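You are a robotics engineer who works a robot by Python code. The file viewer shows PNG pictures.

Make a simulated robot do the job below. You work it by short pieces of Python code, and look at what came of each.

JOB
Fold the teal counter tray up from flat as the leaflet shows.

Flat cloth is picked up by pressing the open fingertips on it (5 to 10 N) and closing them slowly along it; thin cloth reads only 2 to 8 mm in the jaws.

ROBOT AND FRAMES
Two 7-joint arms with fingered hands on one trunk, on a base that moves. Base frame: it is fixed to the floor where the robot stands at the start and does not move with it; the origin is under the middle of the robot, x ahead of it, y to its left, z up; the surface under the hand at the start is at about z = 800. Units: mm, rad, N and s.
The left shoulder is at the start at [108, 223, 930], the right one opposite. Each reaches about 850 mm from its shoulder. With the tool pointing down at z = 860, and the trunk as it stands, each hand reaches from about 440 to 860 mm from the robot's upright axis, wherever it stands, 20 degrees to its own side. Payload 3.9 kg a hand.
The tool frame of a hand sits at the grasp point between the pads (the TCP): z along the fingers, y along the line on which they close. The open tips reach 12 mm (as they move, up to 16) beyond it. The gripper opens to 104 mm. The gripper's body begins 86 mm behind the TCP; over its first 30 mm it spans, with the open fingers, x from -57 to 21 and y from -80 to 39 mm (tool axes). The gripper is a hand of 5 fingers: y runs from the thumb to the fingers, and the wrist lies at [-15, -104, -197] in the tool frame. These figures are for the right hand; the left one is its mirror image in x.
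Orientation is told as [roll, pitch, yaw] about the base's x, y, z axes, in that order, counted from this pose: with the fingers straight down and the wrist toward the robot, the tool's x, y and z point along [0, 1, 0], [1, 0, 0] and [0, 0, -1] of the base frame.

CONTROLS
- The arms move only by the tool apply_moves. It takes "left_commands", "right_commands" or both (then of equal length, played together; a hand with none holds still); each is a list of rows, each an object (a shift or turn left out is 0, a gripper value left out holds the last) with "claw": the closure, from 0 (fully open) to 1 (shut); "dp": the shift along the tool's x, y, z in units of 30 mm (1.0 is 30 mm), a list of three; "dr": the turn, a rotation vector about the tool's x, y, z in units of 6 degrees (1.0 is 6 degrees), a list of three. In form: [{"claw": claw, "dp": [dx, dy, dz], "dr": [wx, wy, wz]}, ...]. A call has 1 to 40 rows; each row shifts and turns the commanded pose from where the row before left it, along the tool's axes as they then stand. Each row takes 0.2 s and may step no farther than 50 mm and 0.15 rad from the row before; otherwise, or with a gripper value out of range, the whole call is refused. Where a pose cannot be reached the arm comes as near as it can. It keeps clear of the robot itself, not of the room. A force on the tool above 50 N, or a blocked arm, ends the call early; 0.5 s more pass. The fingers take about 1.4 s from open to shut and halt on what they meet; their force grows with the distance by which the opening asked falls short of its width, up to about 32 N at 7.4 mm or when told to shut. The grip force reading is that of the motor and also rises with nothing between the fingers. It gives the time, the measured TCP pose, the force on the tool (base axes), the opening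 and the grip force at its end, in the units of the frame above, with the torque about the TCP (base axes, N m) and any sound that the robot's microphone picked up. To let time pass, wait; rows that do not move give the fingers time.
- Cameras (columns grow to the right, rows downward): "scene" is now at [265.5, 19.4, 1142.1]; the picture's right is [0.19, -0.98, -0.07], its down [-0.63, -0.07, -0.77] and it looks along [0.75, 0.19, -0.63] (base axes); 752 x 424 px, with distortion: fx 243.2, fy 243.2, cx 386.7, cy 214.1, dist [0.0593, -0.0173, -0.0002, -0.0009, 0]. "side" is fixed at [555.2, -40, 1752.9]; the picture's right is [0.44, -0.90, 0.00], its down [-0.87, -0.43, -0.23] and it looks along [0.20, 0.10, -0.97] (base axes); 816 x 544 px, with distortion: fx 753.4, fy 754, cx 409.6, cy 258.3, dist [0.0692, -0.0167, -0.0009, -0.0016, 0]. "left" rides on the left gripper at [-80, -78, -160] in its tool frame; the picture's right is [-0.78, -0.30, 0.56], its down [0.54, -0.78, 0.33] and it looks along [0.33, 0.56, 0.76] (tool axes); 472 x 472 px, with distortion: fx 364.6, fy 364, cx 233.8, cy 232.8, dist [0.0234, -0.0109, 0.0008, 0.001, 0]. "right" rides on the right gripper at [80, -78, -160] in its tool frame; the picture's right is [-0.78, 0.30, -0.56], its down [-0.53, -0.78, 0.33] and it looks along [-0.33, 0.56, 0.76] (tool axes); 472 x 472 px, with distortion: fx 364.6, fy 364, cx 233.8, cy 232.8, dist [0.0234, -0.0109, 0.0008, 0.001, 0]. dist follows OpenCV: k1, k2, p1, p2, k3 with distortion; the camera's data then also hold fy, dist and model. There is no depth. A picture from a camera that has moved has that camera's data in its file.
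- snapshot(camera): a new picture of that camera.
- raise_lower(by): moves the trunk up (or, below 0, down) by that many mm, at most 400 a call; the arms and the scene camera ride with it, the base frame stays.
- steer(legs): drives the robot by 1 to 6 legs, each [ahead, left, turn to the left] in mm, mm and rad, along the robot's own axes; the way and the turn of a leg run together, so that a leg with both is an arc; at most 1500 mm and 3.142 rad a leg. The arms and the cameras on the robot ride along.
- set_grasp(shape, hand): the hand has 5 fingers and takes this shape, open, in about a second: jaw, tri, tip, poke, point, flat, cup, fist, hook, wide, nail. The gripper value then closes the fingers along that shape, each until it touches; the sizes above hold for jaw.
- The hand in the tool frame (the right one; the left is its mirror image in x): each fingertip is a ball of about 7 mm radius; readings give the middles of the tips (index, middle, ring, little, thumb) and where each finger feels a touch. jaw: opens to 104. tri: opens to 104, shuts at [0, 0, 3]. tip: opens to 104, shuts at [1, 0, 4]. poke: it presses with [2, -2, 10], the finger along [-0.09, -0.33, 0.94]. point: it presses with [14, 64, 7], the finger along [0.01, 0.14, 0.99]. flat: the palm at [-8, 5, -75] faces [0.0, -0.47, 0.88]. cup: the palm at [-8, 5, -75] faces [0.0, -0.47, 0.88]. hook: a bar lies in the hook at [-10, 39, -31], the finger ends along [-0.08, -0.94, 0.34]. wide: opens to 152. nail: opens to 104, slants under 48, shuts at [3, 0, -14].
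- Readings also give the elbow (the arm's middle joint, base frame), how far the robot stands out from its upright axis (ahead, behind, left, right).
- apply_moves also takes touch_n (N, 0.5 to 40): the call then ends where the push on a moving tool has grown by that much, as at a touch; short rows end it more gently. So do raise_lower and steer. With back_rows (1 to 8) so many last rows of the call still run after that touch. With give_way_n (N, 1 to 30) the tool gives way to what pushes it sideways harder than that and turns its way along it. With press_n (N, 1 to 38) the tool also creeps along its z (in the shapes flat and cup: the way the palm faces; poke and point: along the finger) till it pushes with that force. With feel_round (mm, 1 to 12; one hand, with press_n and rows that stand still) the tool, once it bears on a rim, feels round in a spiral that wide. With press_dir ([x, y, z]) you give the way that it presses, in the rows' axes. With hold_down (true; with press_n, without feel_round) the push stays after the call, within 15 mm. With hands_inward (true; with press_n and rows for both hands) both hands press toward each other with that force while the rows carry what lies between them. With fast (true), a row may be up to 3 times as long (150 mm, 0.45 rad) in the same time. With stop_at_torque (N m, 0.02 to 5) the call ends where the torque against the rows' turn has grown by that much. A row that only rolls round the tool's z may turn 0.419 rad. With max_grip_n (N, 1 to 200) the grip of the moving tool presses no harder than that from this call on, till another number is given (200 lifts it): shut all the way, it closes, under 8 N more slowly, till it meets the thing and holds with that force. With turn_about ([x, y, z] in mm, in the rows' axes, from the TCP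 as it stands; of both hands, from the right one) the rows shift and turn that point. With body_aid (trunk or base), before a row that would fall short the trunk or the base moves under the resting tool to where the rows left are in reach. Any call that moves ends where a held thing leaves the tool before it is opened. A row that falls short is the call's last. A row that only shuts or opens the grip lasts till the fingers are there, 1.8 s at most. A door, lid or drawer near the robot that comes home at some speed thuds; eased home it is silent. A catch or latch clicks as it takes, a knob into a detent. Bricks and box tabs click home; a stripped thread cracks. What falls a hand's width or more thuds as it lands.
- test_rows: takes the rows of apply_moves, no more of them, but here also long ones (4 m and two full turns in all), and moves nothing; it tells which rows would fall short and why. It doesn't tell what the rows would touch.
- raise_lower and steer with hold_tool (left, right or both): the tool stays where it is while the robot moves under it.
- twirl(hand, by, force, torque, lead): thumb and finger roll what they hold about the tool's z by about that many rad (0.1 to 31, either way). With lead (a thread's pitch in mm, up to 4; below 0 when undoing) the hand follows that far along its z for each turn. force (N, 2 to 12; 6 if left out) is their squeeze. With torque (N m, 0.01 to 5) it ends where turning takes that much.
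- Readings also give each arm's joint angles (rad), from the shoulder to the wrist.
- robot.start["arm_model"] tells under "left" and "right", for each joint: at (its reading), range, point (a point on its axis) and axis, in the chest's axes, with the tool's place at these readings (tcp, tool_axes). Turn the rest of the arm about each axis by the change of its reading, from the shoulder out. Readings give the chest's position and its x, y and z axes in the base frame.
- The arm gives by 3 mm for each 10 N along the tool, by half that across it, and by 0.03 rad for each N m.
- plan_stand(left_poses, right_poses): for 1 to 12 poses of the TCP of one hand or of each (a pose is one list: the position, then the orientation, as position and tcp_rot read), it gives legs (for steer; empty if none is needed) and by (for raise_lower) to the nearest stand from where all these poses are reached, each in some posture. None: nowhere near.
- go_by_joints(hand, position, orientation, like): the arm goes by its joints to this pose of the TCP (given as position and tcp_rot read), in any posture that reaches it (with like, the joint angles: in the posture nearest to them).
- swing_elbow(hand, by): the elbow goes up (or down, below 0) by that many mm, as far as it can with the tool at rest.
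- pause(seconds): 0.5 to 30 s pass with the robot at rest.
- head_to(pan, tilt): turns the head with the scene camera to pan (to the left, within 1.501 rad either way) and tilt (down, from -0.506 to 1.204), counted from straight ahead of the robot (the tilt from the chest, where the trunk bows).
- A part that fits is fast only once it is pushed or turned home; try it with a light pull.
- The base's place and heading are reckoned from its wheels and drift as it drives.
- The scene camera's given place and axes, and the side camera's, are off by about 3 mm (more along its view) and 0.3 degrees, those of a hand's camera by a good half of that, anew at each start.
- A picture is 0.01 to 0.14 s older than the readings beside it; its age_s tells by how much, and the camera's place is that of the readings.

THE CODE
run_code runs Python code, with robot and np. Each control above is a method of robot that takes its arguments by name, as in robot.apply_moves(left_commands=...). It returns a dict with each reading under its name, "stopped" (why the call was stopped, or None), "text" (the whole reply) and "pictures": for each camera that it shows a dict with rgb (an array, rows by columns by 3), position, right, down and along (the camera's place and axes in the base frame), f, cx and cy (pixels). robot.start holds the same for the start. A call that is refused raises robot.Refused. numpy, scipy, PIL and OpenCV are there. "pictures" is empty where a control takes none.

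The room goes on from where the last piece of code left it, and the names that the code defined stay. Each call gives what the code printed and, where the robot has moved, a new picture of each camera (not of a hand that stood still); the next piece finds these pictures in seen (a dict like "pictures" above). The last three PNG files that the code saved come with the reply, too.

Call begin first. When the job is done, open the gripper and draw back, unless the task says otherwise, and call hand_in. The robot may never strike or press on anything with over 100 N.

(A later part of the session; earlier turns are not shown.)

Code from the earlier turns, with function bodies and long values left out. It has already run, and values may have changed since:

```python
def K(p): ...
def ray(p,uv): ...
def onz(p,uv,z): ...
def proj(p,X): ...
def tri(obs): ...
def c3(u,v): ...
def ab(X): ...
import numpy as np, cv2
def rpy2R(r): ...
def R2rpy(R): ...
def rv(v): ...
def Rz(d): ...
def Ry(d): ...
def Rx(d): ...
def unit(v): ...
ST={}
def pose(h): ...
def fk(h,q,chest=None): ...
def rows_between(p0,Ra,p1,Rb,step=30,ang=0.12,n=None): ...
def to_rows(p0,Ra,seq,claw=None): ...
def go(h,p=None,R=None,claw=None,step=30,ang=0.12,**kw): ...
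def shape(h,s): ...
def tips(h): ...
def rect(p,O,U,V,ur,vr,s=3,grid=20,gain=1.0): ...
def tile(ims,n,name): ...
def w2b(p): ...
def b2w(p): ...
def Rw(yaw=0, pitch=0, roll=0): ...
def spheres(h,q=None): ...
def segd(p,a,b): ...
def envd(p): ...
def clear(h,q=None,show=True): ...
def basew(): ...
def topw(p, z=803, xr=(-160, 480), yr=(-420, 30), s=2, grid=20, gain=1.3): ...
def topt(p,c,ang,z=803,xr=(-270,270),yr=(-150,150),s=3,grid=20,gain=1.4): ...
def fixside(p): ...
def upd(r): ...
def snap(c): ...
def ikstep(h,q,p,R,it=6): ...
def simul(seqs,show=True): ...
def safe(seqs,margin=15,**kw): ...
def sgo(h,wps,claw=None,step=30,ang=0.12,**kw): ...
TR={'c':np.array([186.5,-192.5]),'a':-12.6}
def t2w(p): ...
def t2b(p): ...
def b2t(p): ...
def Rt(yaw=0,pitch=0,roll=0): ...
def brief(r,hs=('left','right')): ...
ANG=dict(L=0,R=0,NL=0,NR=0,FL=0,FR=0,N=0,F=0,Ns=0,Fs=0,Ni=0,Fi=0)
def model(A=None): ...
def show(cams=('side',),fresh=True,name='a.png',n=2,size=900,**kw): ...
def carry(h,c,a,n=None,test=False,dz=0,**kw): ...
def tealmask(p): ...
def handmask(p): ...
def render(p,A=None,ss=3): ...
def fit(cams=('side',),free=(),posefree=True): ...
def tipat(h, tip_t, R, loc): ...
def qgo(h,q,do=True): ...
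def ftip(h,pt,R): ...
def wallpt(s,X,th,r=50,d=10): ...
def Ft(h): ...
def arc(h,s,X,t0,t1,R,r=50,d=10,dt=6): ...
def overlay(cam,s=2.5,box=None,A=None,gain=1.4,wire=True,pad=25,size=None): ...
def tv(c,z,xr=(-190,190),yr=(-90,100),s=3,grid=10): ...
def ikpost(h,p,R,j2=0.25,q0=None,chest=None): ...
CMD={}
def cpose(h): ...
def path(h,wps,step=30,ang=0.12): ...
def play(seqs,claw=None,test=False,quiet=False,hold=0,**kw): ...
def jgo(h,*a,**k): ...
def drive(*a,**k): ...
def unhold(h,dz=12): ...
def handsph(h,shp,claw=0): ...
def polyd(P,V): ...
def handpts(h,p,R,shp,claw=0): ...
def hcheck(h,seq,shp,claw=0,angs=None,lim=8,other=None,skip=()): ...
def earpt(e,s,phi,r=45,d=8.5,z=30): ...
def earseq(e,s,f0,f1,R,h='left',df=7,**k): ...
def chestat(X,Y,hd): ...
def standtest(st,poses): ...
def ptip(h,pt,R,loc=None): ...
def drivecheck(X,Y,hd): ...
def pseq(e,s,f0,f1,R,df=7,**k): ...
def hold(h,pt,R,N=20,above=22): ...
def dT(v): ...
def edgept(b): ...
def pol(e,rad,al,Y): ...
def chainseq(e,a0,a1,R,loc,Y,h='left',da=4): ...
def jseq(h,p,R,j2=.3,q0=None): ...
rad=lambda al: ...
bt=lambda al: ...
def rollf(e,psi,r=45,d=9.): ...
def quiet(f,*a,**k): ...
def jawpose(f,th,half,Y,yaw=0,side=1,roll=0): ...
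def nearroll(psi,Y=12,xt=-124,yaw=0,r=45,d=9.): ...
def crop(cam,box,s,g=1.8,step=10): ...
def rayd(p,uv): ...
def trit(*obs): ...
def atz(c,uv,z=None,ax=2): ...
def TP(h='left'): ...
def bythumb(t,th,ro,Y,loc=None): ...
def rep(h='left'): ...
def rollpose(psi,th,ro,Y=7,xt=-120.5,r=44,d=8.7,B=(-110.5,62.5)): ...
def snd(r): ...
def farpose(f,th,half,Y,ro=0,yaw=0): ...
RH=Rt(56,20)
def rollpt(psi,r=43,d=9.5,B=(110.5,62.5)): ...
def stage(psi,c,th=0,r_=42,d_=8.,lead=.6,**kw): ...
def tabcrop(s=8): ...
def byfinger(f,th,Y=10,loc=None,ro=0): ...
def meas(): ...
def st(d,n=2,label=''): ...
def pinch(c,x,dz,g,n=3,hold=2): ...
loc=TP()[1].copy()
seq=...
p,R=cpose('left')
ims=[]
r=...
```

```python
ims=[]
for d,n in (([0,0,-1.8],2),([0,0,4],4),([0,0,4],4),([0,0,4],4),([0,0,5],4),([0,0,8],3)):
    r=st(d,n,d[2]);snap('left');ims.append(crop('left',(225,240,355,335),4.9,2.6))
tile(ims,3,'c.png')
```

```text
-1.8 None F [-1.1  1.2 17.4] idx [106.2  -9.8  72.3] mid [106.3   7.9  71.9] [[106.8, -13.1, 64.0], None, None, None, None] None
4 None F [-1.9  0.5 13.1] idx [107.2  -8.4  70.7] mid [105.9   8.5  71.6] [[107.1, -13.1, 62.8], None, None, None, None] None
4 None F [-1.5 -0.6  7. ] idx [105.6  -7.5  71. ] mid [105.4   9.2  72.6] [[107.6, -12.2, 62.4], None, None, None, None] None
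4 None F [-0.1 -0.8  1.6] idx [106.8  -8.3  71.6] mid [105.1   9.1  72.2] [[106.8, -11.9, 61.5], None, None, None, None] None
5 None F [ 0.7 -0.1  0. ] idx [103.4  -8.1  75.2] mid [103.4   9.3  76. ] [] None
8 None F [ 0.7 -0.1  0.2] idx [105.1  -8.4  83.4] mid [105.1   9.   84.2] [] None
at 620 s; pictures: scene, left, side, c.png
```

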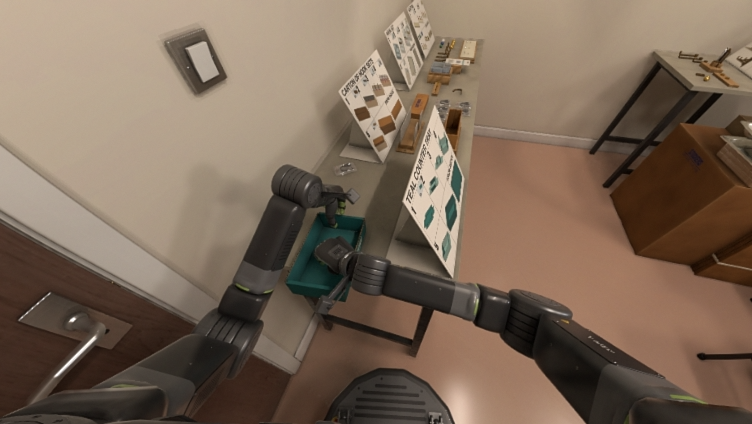

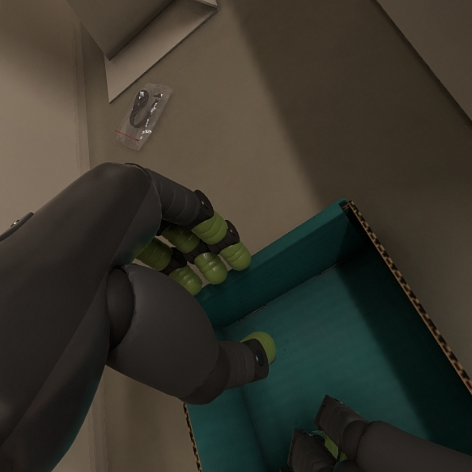

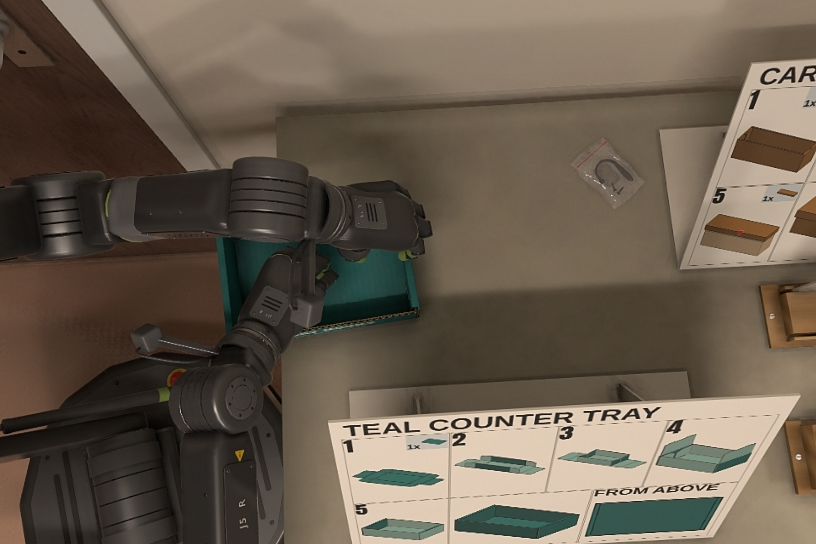

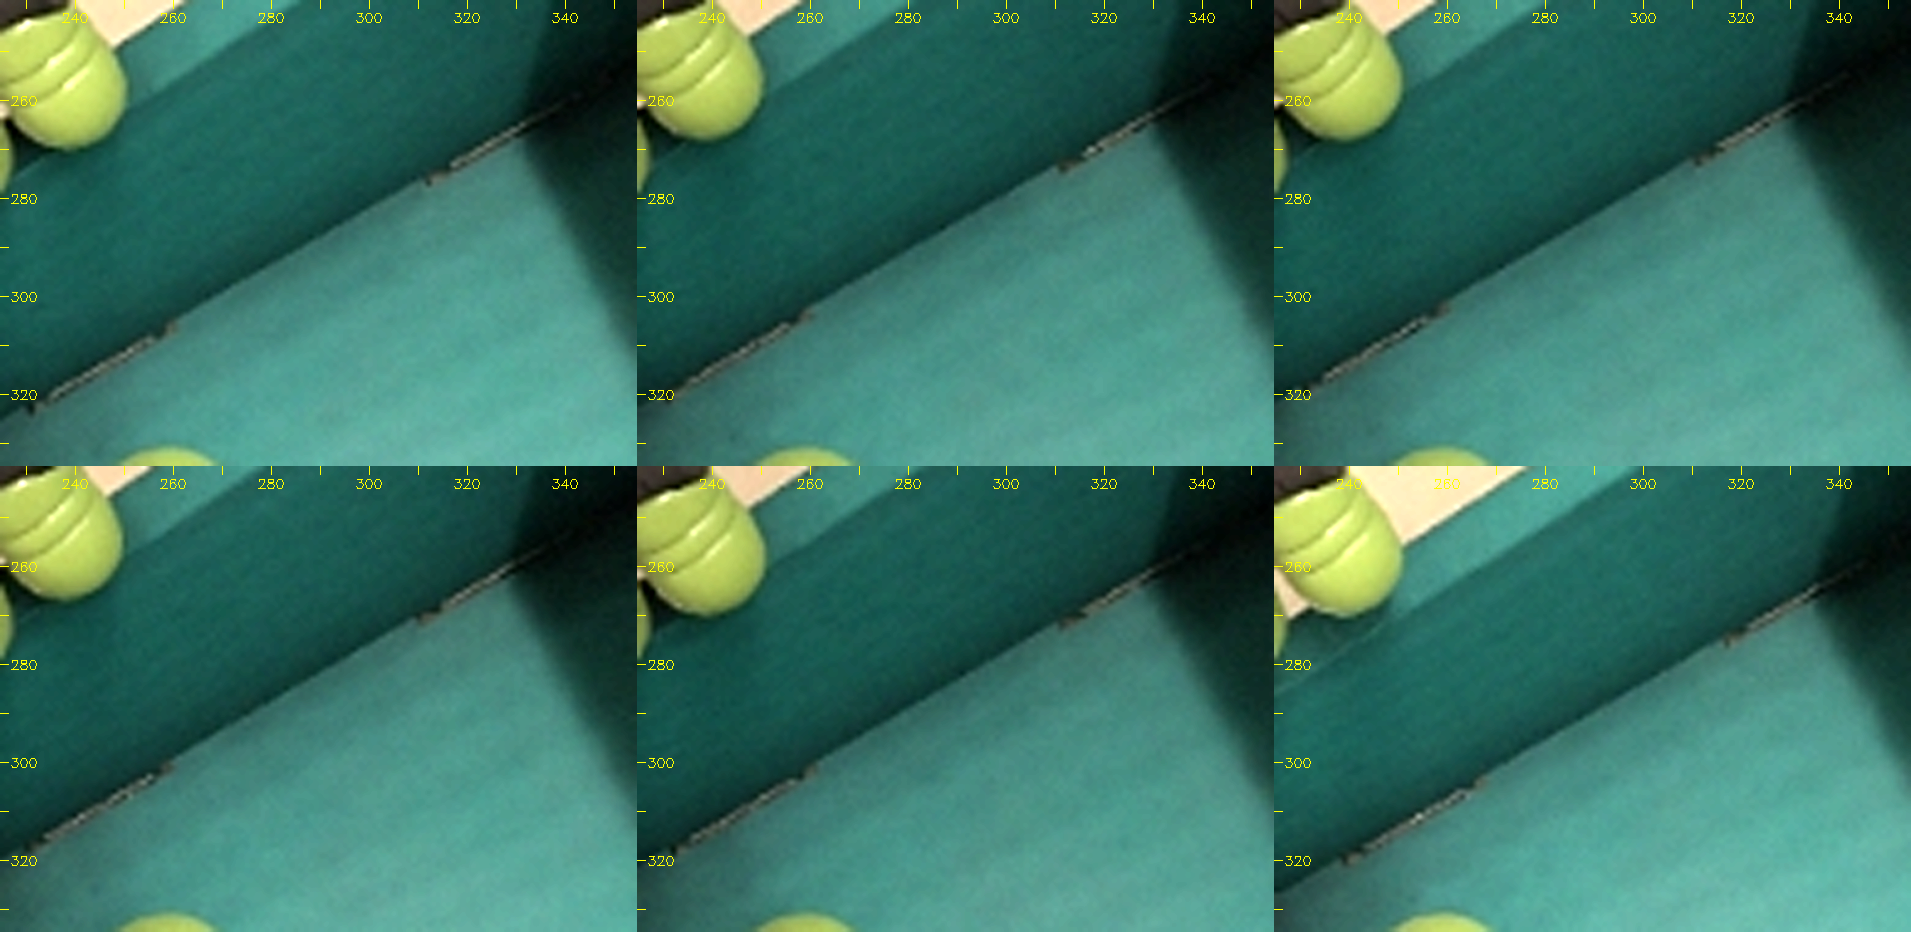

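```python
ANG.update(F=90,Fs=90,Fi=90)
r=sgo('left',[(t2b([95,0,120]),Rt(0,-2)),(t2b([215,0,160]),Rt(0,0))],step=20)
r=unhold('right',20)
seq=path('right',[(t2b([-30,3,85]),RH),(t2b([-70,-60,110]),RH),(t2b([-130,-150,125]),Rt(50,18))],step=20)
hcheck('right',seq,'jaw',.85,lim=15,other=('left',*pose('left'),'jaw',.65))
r=safe({'right':seq},margin=20);snd(r)
for c in ('side','scene','left','right'): snap(c)
fit(('side',),())
show(('side','right'),fresh=False,size=950,n=2,wire=False,gain=1.8)
```

```text
sim n=9 err=0.3 {'l-handle': (66, 'elbow', 0), 'l-leaf': (73, 'cam', 0), 'self': (38, 'elbow/cam', 6)} {'left': [0.9, 0.1, -0.3, 1.3, 0.3, -1.5, 0.2]}
t=622.5 stop=None
 l W=[ 275.2 -208.2  962.7] ypr=[ 5.5 -0.2  0.1] F=[-0.5 -0.2 -0.4] w=37.0 gf=0.0 el=[ -99. -164. 1034.] idxT=[239.2  -5.3 155.1] clr={}
hcheck {'other': (155.8, 2, 'l1', 't2')}
sim n=13 err=0.3 {'r-leaf': (61, 'fore', 2), 'self': (40, 'elbow/cam', 2)} {'right': [0.6, 0.5, -1.3, 2.4, 0.1, -1.4, 0.8]}
t=627.5 stop=None
 r W=[ -53.3 -393.8  929.9] ypr=[55.8 17.9 -0.1] F=[-0.3 -0.1  0.3] w=14.4 gf=0.1 el=[ -52. -802.  967.] idxT=[-126.1 -136.6  127. ] clr={}
SOUND []
fit 6928 [  62.4 -233.8] 5.7 {}
at 628 s; pictures: scene, right, left, side, a.png
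```

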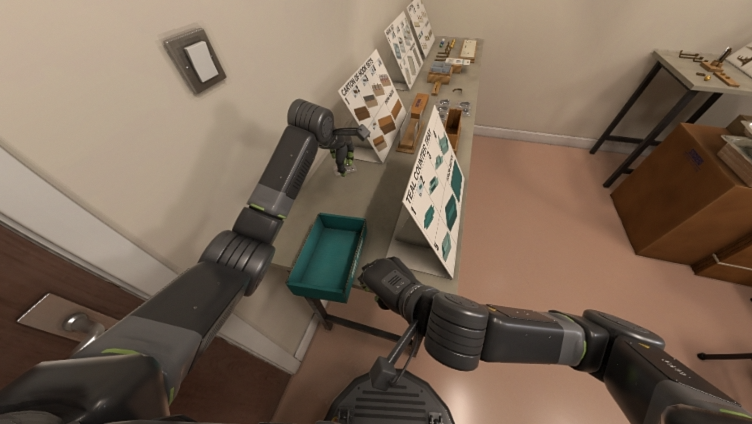

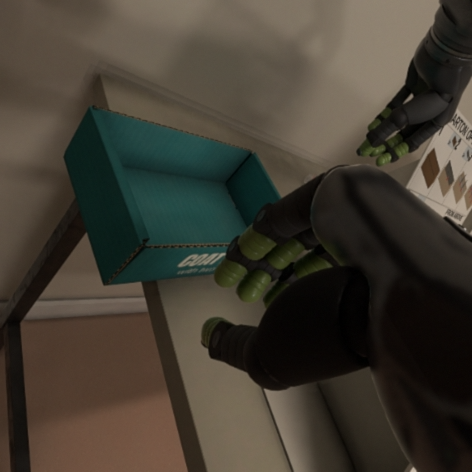

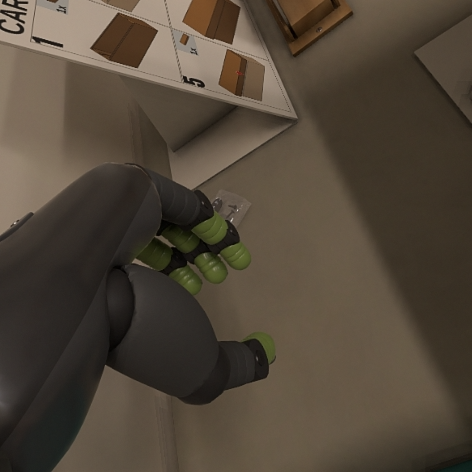

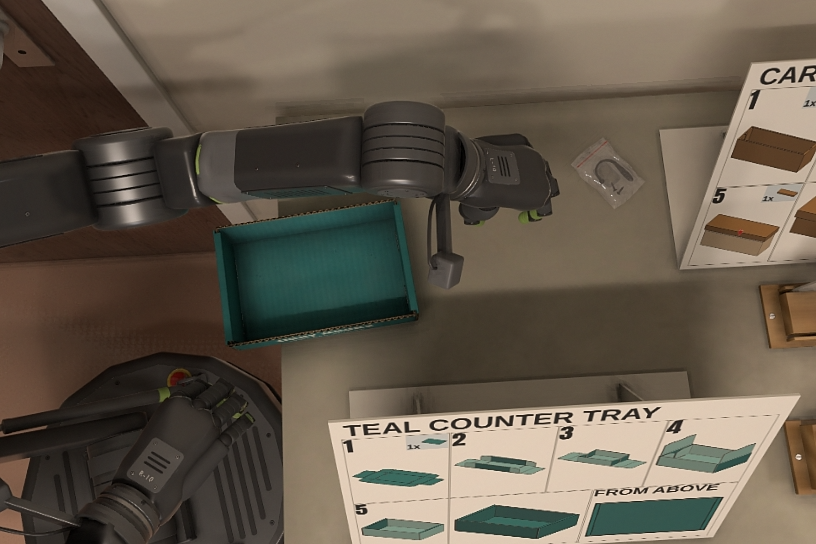

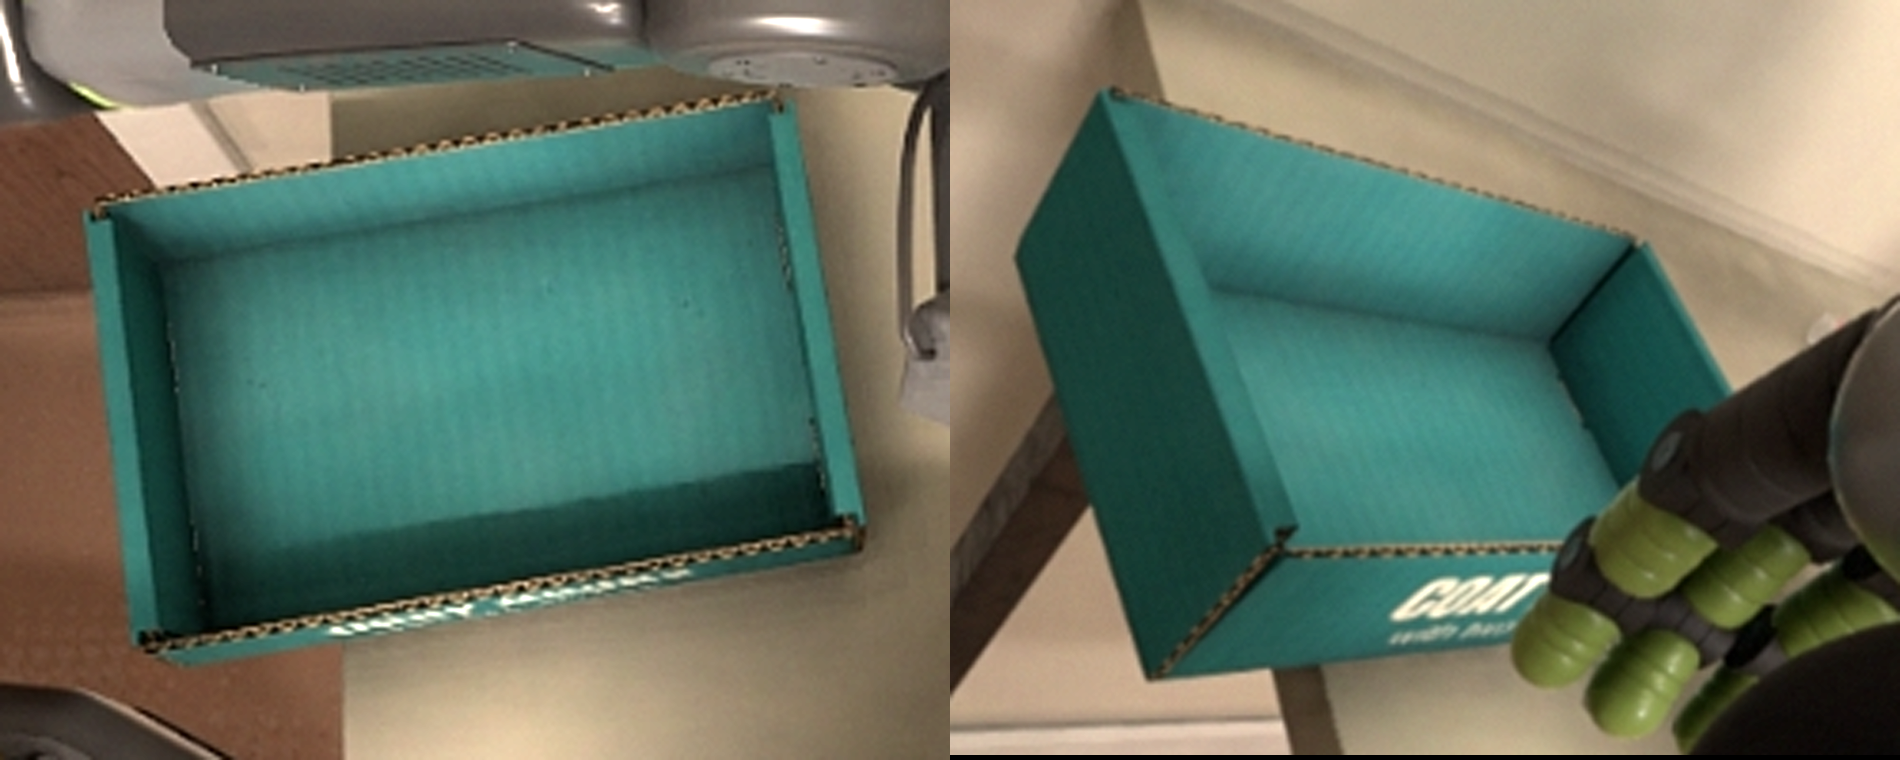

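```python
R=Rt(0,0)
r=sgo('left',[(t2b([108,0,100]),R)],step=20,claw=.65)
r=sgo('left',[(t2b([108,0,34]),R)],step=8,touch_n=4);rep()
if not r['stopped']:
    p,R=cpose('left')
    r=play({'left':[(p,R)]*4},claw={'left':[.75,.85,.93,1]},max_grip_n=7,hold=4);rep();snd(r)
    for c in ('side',): snap(c)
    fit(('side',),())
    carry('left',(178,-205),0,test=True)
```

```text
sim n=7 err=0.0 {'l-wall': (74, 'elbow', 6), 'l-handle': (43, 'elbow', 6), 'l-leaf': (69, 'cam', 6)} {'left': [0.6, 0.3, -0.4, 1.7, 0.3, -1.5, 0.4]}
t=629.4 stop=None
 l W=[ 168.5 -222.3  902.6] ypr=[5.5 0.  0.2] F=[ 0.3 -0.4 -0.5] w=37.0 gf=0.1 el=[-192. -140.  958.] idxT=[132.   -5.4  95.1] clr={'handle': (42, 'elbow'), 'leaf': (69, 'cam')}
sim n=9 err=0.1 {'l-wall': (75, 'elbow', 0), 'l-handle': (44, 'elbow', 0), 'l-leaf': (69, 'cam', 0)} {'left': [0.5, 0.3, -0.4, 1.7, 0.3, -1.3, 0.4]}
t=632.6 stop=None
 l W=[ 169.8 -221.5  836.5] ypr=[ 5.5 -0.1  0.2] F=[-0.4 -0.  -0.7] w=37.0 gf=0.1 el=[-214. -147.  938.] idxT=[133.4  -4.8  29. ] clr={'handle': (47, 'elbow')}
tips [[133.4, -4.8, 29.0], [133.3, 12.6, 29.8], [133.9, 29.9, 32.4], [136.6, 44.2, 44.9], [82.6, 1.2, 29.8]] F [-0.4  0.  -0.7] Fr [-0.2 -0.5  0.2] w 37.0 tool y [ 25.3  25.2  25.7  28.3 -25.5]
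t=636.3 stop=None
 l W=[ 169.7 -221.4  836.5] ypr=[ 5.5 -0.1  0.2] F=[ 0.8  0.6 -1.8] w=9.2 gf=6.8 el=[-214. -147.  938.] idxT=[118.   -5.4  30.1] clr={'handle': (47, 'elbow')} touch=[[-5.8, 4.9, 2.9], None, [27.6, 4.6, -0.4], [42.3, 3.7, -11.7], [0.3, -4.7, 2.6]]
tips [[118.0, -5.4, 30.1], [119.7, 12.6, 29.5], [117.2, 28.8, 32.9], [115.8, 45.2, 44.7], [96.7, 2.0, 30.4]] F [ 0.8  0.5 -1.8] Fr [ 0.2  0.2 -0.1] w 9.2 tool y [ 10.   11.7   9.1   7.6 -11.3]
SOUND []
fit 7613 [  59.7 -238.4] 7.5 {}
sim n=15 err=0.3 {'l-handle': (49, 'elbow', 0)} {'left': [0.9, 0.2, -0.5, 1.0, 0.4, -1.1, 0.0]}
every row is in reach
left fingertips at the last pose, as now bent (base frame): [[816.0, -57.0, 834.0], [832.0, -50.0, 834.0], [845.0, -41.0, 837.0], [858.0, -32.0, 849.0], [812.0, -35.0, 835.0]]
at 636 s; pictures: scene, left, side
```

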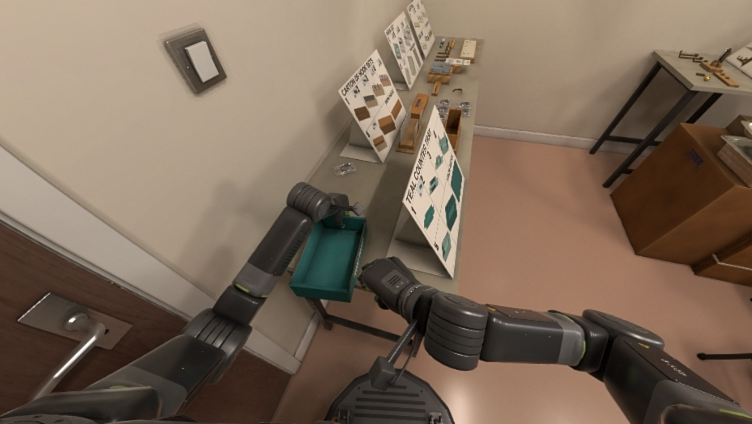

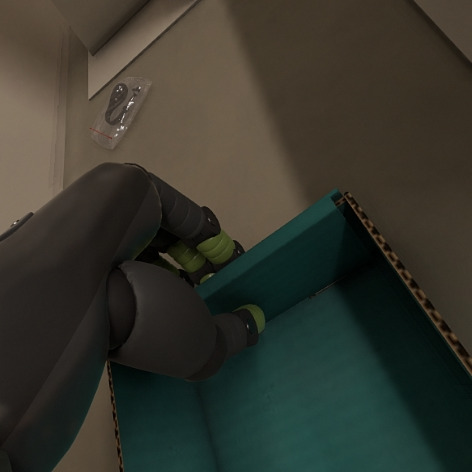

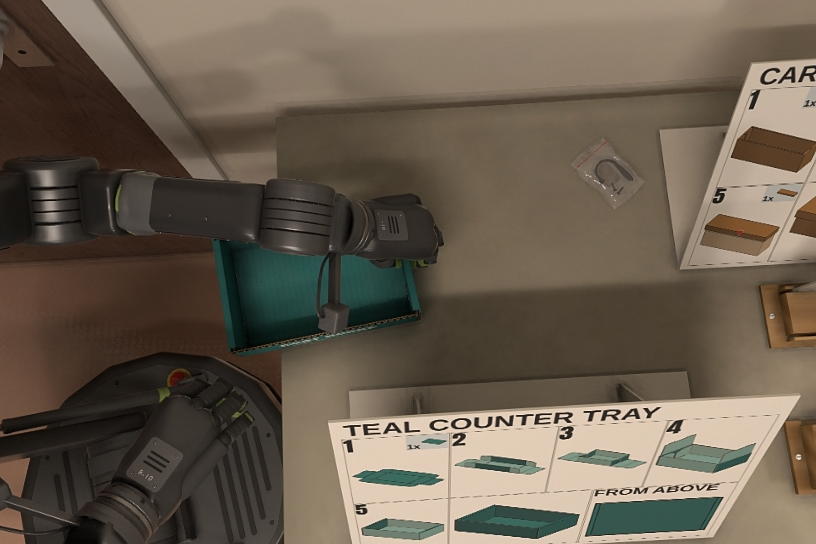

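```python
r=upd(robot.swing_elbow(hand='left',by=-12));CMD.pop('left',None);brief(r,['left'])
r=carry('left',(172,-210),3,touch_n=5)
print(ST.get('heard') if 'heard' in r else None,Ft('left'))
TR['c']=np.array([172.,-210]);TR['a']=3.
snap('side');snap('left');fit(('side',),())
show(('side','left'),fresh=False,size=900,n=2,gain=1.8)
```

```text
t=637.0 stop=None
 l W=[ 169.7 -221.9  836.5] ypr=[ 5.4 -0.1  0.1] F=[-0.9  0.3  0.5] w=9.2 gf=7.5 el=[-218. -169.  930.] idxT=[121.   -5.5  30.1] clr={} touch=[[-5.5, 5.1, 2.5], [10.8, 3.6, 3.4], [28.1, 4.2, 0.6], [41.7, 3.0, -11.7], [-0.1, -5.2, 1.7]]
sim n=14 err=0.3 {'l-handle': (70, 'elbow', 0)} {'left': [0.8, 0.1, -0.4, 1.0, 0.3, -1.1, 0.1]}
t=642.6 stop=None
 l W=[ 282.8 -201.2  836.9] ypr=[ 1.3  0.1 -0. ] F=[-0.1  0.7  0.4] w=6.3 gf=6.4 el=[-126. -177.  995.] idxT=[234.6  -0.7  29.1] clr={} touch=[[-7.0, 4.7, 3.4], [11.0, 4.1, 4.4], [27.8, 3.2, 0.4], None, [-1.3, -5.3, 2.6]]
None [-0.   0.7  0.4]
fit 7451 [ 172.1 -211.9] 4.2 {}
at 643 s; pictures: scene, left, side, a.png
```

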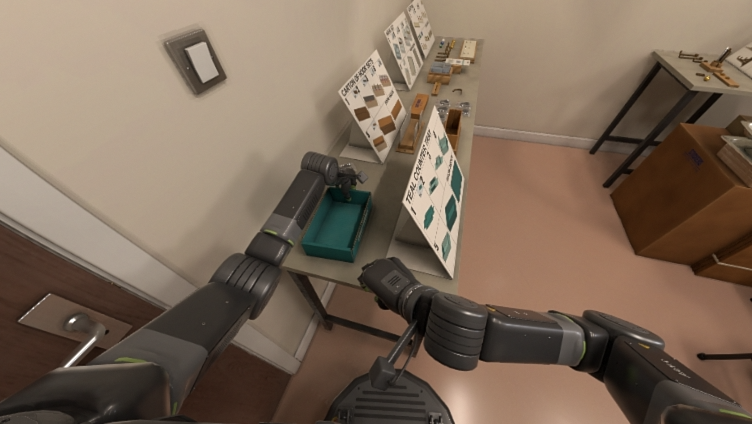

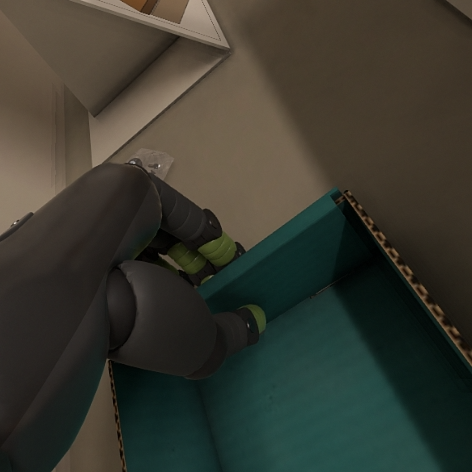

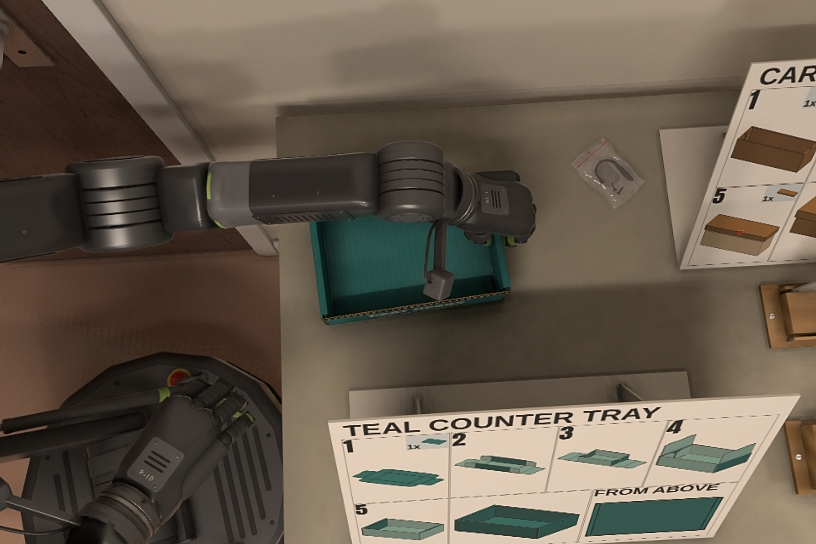

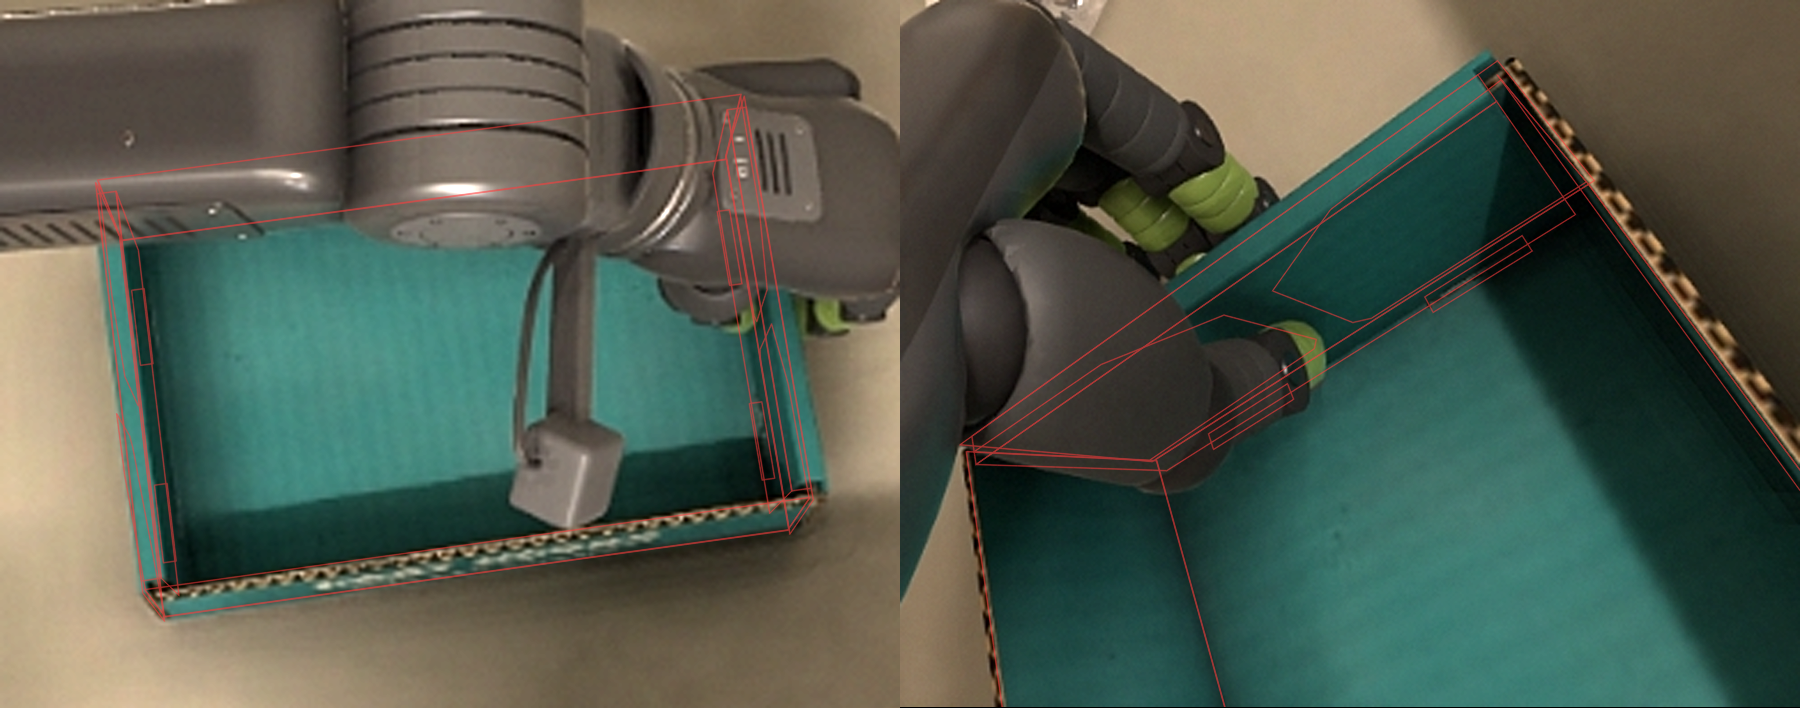

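```python
p,R=cpose('left')
r=play({'left':[(p,R)]*4},claw={'left':[.88,.8,.72,.65]},hold=3,max_grip_n=26,quiet=True);rep();snd(r)
CMD.pop('left',None);p,R=pose('left')
r=safe({'left':rows_between(p,R,p+[0,0,65],R,step=8)},touch_n=4);snd(r)
snap('side');fit(('side',),())
r=sgo('right',[(t2b([-290,-210,140]),Rt(50,18))],step=20)
loc=TP()[1].copy()
seq=path('left',[byfinger((-20,95),6,10,loc)],step=20);simul({'left':seq})
seq=path('left',[byfinger((-107,90),8,10,loc)],step=20);simul({'left':seq})
```

```text
tips [[135.8, -4.3, 28.9], [135.8, 12.8, 28.9], [137.5, 29.7, 33.3], [141.5, 43.5, 45.1], [85.1, 4.7, 29.9]] F [0.2 0.2 0.4] Fr [ 0.1  0.1 -0.1] w 35.1 tool y [ 25.1  24.3  25.1  28.4 -26. ]
SOUND []
sim n=9 err=0.1 {} {'left': [0.9, 0.2, -0.4, 1.2, 0.4, -1.3, 0.1]}
t=648.7 stop=None
 l W=[ 282.8 -201.6  900.8] ypr=[1.5 0.2 0.1] F=[0.1 0.  0.1] w=35.1 gf=0.1 el=[-114. -161. 1020.] idxT=[135.9  -4.7  93.2] clr={}
SOUND []
fit 7010 [ 171.2 -212. ] 4.6 {}
sim n=4 err=69.9 {} {'right': [0.5, 0.6, -1.4, 2.5, -0.1, -1.5, 0.9]}
Traceback (most recent call last):
  File "code144", line 6, in <module>
    r=sgo('right',[(t2b([-290,-210,140]),Rt(50,18))],step=20)
Exception: pre-check failed
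at 649 s; pictures: scene, left, side
```

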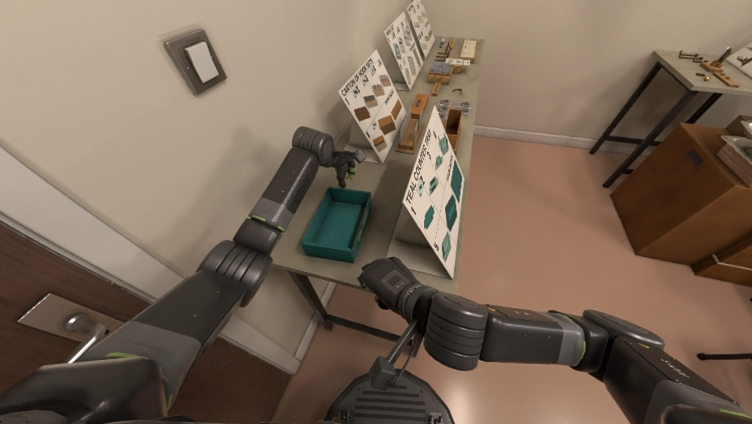

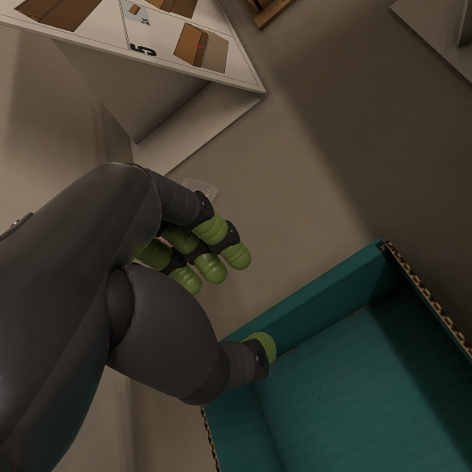

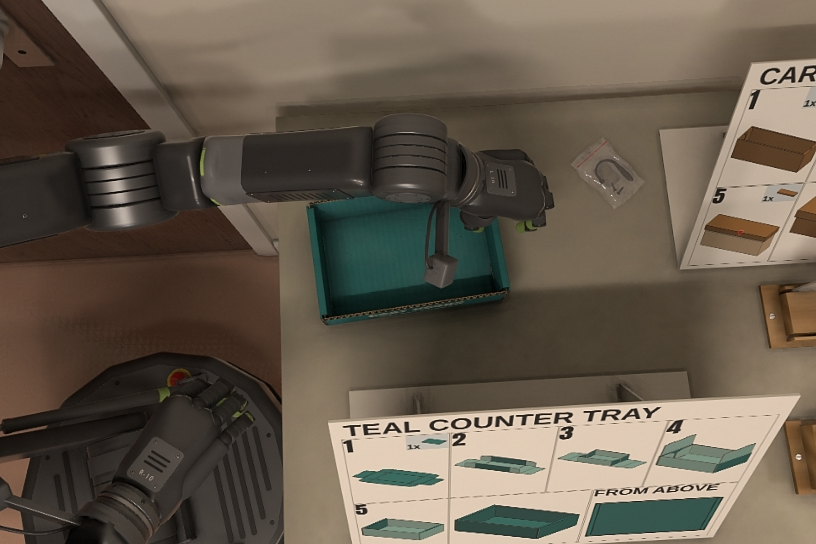

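```python
loc=TP()[1].copy()
for th in (3,8,12):
    seq=path('left',[byfinger((-20,100),th,10,loc),byfinger((-107,88),th,10,loc),byfinger((-107,70),th,10,loc)],step=20);simul({'left':seq})
    hcheck('left',seq[:-1],'jaw',.65,other=('right',*pose('right'),'jaw',.85))
```

```text
sim n=14 err=0.0 {'l-wall': (36, 'elbow', 12), 'l-handle': (14, 'elbow', 12), 'self': (31, 'cam/palm', 13)} {'left': [0.2, 0.5, -0.4, 2.2, 0.3, -1.5, 0.5]}
hcheck {'other': (41.8, 12, 'cam', 'palm')}
sim n=14 err=0.0 {'l-wall': (37, 'elbow', 12), 'l-handle': (17, 'elbow', 12), 'self': (26, 'cam/palm', 13)} {'left': [0.1, 0.5, -0.4, 2.2, 0.2, -1.4, 0.5]}
hcheck {'other': (35.3, 12, 'cam', 'palm')}
sim n=14 err=0.0 {'l-wall': (39, 'elbow', 12), 'l-handle': (19, 'elbow', 12), 'self': (25, 'cam/palm', 13)} {'left': [0.1, 0.5, -0.3, 2.3, 0.2, -1.3, 0.5]}
hcheck {'other': (32.3, 12, 'cam', 'palm')}
at 649 s; pictures: none, as the robot has not moved
```

```python
def tuck(ymax=-178):
    for _ in range(3):
        y=b2w(ST['left_elbow'])[1]
        if y<=ymax+4: break
        upd(robot.swing_elbow(hand='left',by=float(-np.clip((y-ymax)*.45,5,18))));CMD.pop('left',None)
    print('  elbow',b2w(ST['left_elbow']),{k:v for k,v in clear('left',show=False).items() if v[0]<90})
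tuck()
for x,z,th in ((70,98,3),(10,98,5),(-50,95,7),(-107,86,8)):
    r=safe({'left':path('left',[byfinger((x,z),th,10,loc)],step=20)},margin=24,quiet=True)
    tuck()
rep()
for c in ('side','left','right'): snap(c)
show(('side','left','right'),fresh=False,size=650,n=3,gain=1.8)
```

```text
elbow [-113.1 -168.8 1008.6] {}
sim n=4 err=0.0 {'l-handle': (66, 'elbow', 3)} {'left': [0.7, 0.2, -0.4, 1.6, 0.3, -1.4, 0.2]}
  elbow [-165.  -175.8  959.4] {'handle': (84, 'elbow'), 'leaf': (83, 'cam')}
sim n=4 err=0.0 {'l-handle': (72, 'elbow', 3), 'l-leaf': (79, 'cam', 3)} {'left': [0.5, 0.2, -0.3, 1.9, 0.2, -1.5, 0.2]}
  elbow [-219.5 -177.8  925.9] {'handle': (79, 'elbow'), 'leaf': (76, 'cam')}
sim n=3 err=0.0 {'l-handle': (78, 'elbow', 0), 'self': (50, 'cam/palm', 2)} {'left': [0.3, 0.3, -0.2, 2.1, 0.2, -1.5, 0.2]}
  elbow [-276.5 -176.5  908.1] {'handle': (85, 'elbow')}
sim n=3 err=0.0 {'self': (31, 'cam/palm', 2)} {'left': [0.1, 0.3, -0.2, 2.3, 0.2, -1.5, 0.2]}
  elbow [-335.8 -177.3  897. ] {'handle': (87, 'upper')}
tips [[-106.8, -5.3, 84.2], [-107.6, 11.8, 84.1], [-107.4, 28.7, 88.6], [-105.8, 42.6, 100.8], [-157.5, 1.1, 77.9]] F [-0.3  0.4  0.4] Fr [-0.5  0.2 -0.3] w 35.1 tool y [ 25.1  24.3  25.1  28.4 -26. ]
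at 657 s; pictures: scene, left, side, a.png
```

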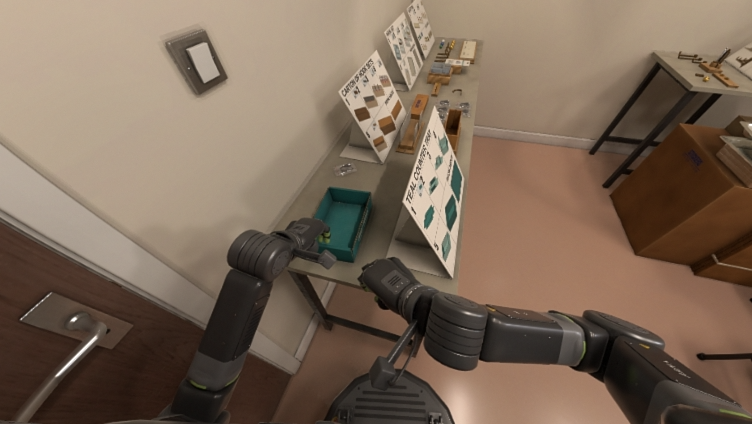

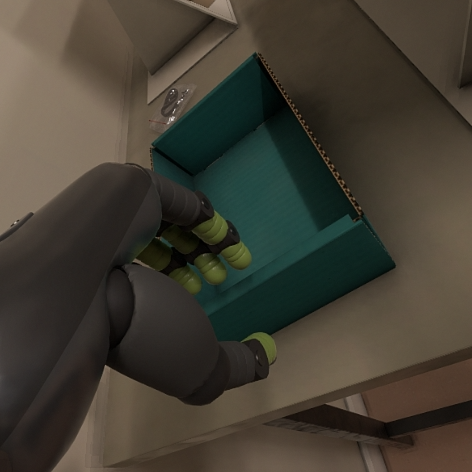

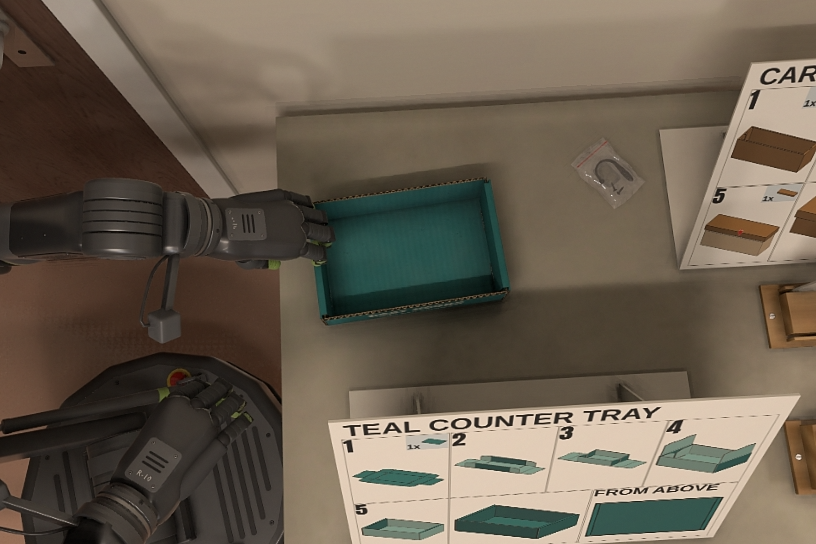

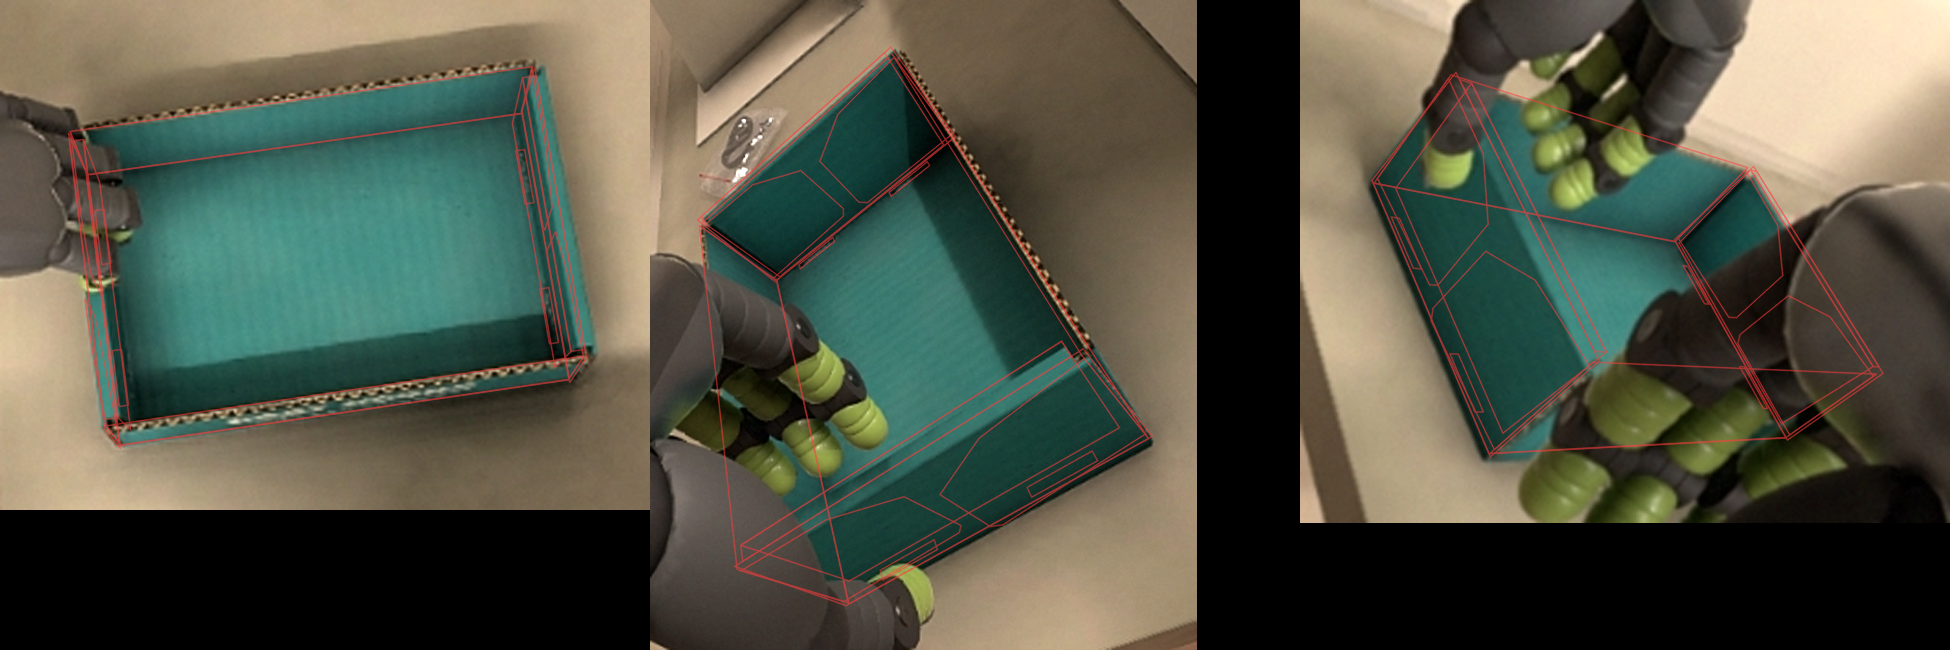

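```python
a0=crop('side',(300,195,350,330),7,2.4)
p,R=cpose('left')
r=play({'left':rows_between(p,R,p+dT([.5,0,-17]),R,step=1.5)},touch_n=1.5,quiet=True);rep();snd(r)
for k in range(8):
    r=st([0,0,-1.6],2,k)
    if np.linalg.norm(Ft('left'))>14: break
for d,n in (([0,0,4],4),([0,0,4],4),([0,0,4],4),([0,0,12],4)):
    r=st(d,n,d[2])
snap('side');snap('left')
tile([a0,crop('side',(300,195,350,330),7,2.4),crop('left',(240,170,420,330),5.9,2.4)],3,'c.png') if False else tile([np.hstack([a0,crop('side',(300,195,350,330),7,2.4)]),crop('left',(240,170,410,330),5.6,2.4)],2,'c.png')
```

```text
tips [[-107.3, -4.8, 70.6], [-108.0, 12.3, 70.5], [-107.9, 29.2, 75.0], [-106.2, 43.2, 87.2], [-158.0, 1.7, 64.4]] F [-0.7  0.7  0.5] Fr [-0.8 -0.2  0.4] w 35.5 tool y [ 25.1  24.3  25.1  28.4 -26. ]
SOUND []
0 None F [0.6 0.7 4.1] idx [-107.5   -4.9   70.5] mid [-108.2   12.2   70.4] [None, [-107.3, 8.2, 63.3], None, None, None] None
1 None F [-0.8  1.6  5.4] idx [-107.4   -4.2   70.6] mid [-108.2   12.9   70.5] [None, [-108.0, 10.1, 63.2], None, None, None] None
2 None F [-0.1  0.8  7.2] idx [-106.3   -4.6   70.8] mid [-107.1   12.5   70.7] [None, [-108.3, 9.7, 63.8], None, None, None] None
3 None F [-0.4  0.6  9.4] idx [-107.7   -6.7   69.9] mid [-108.7   10.    71.1] [[-106.6, -6.9, 63.0], [-108.6, 7.1, 62.6], None, None, None] None
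4 None F [-1.1  1.8 11.2] idx [-106.6   -5.5   70.6] mid [-107.2   11.5   70.1] [None, [-107.8, 8.6, 62.6], None, None, None] None
5 None F [-0.7  1.5 14.1] idx [-106.2   -5.7   70.4] mid [-106.9   11.3   69.9] [None, [-107.4, 8.2, 62.7], None, None, None] None
4 None F [-2.   1.3 10.7] idx [-107.8   -4.7   71.9] mid [-107.4   11.7   72.1] [None, [-107.7, 8.5, 64.1], None, None, None] None
4 None F [-0.6  1.8  3.7] idx [-108.2   -6.1   70.6] mid [-106.6   10.5   69.2] [None, [-107.6, 7.8, 61.1], None, None, None] None
4 None F [-0.9  0.  -0.2] idx [-107.8   -5.1   73.4] mid [-108.2   12.4   73.6] [] None
12 None F [ 0.  -0.1  0.6] idx [-109.6   -5.8   86. ] mid [-110.    11.7   86.2] [] None
at 669 s; pictures: scene, side, c.png
```

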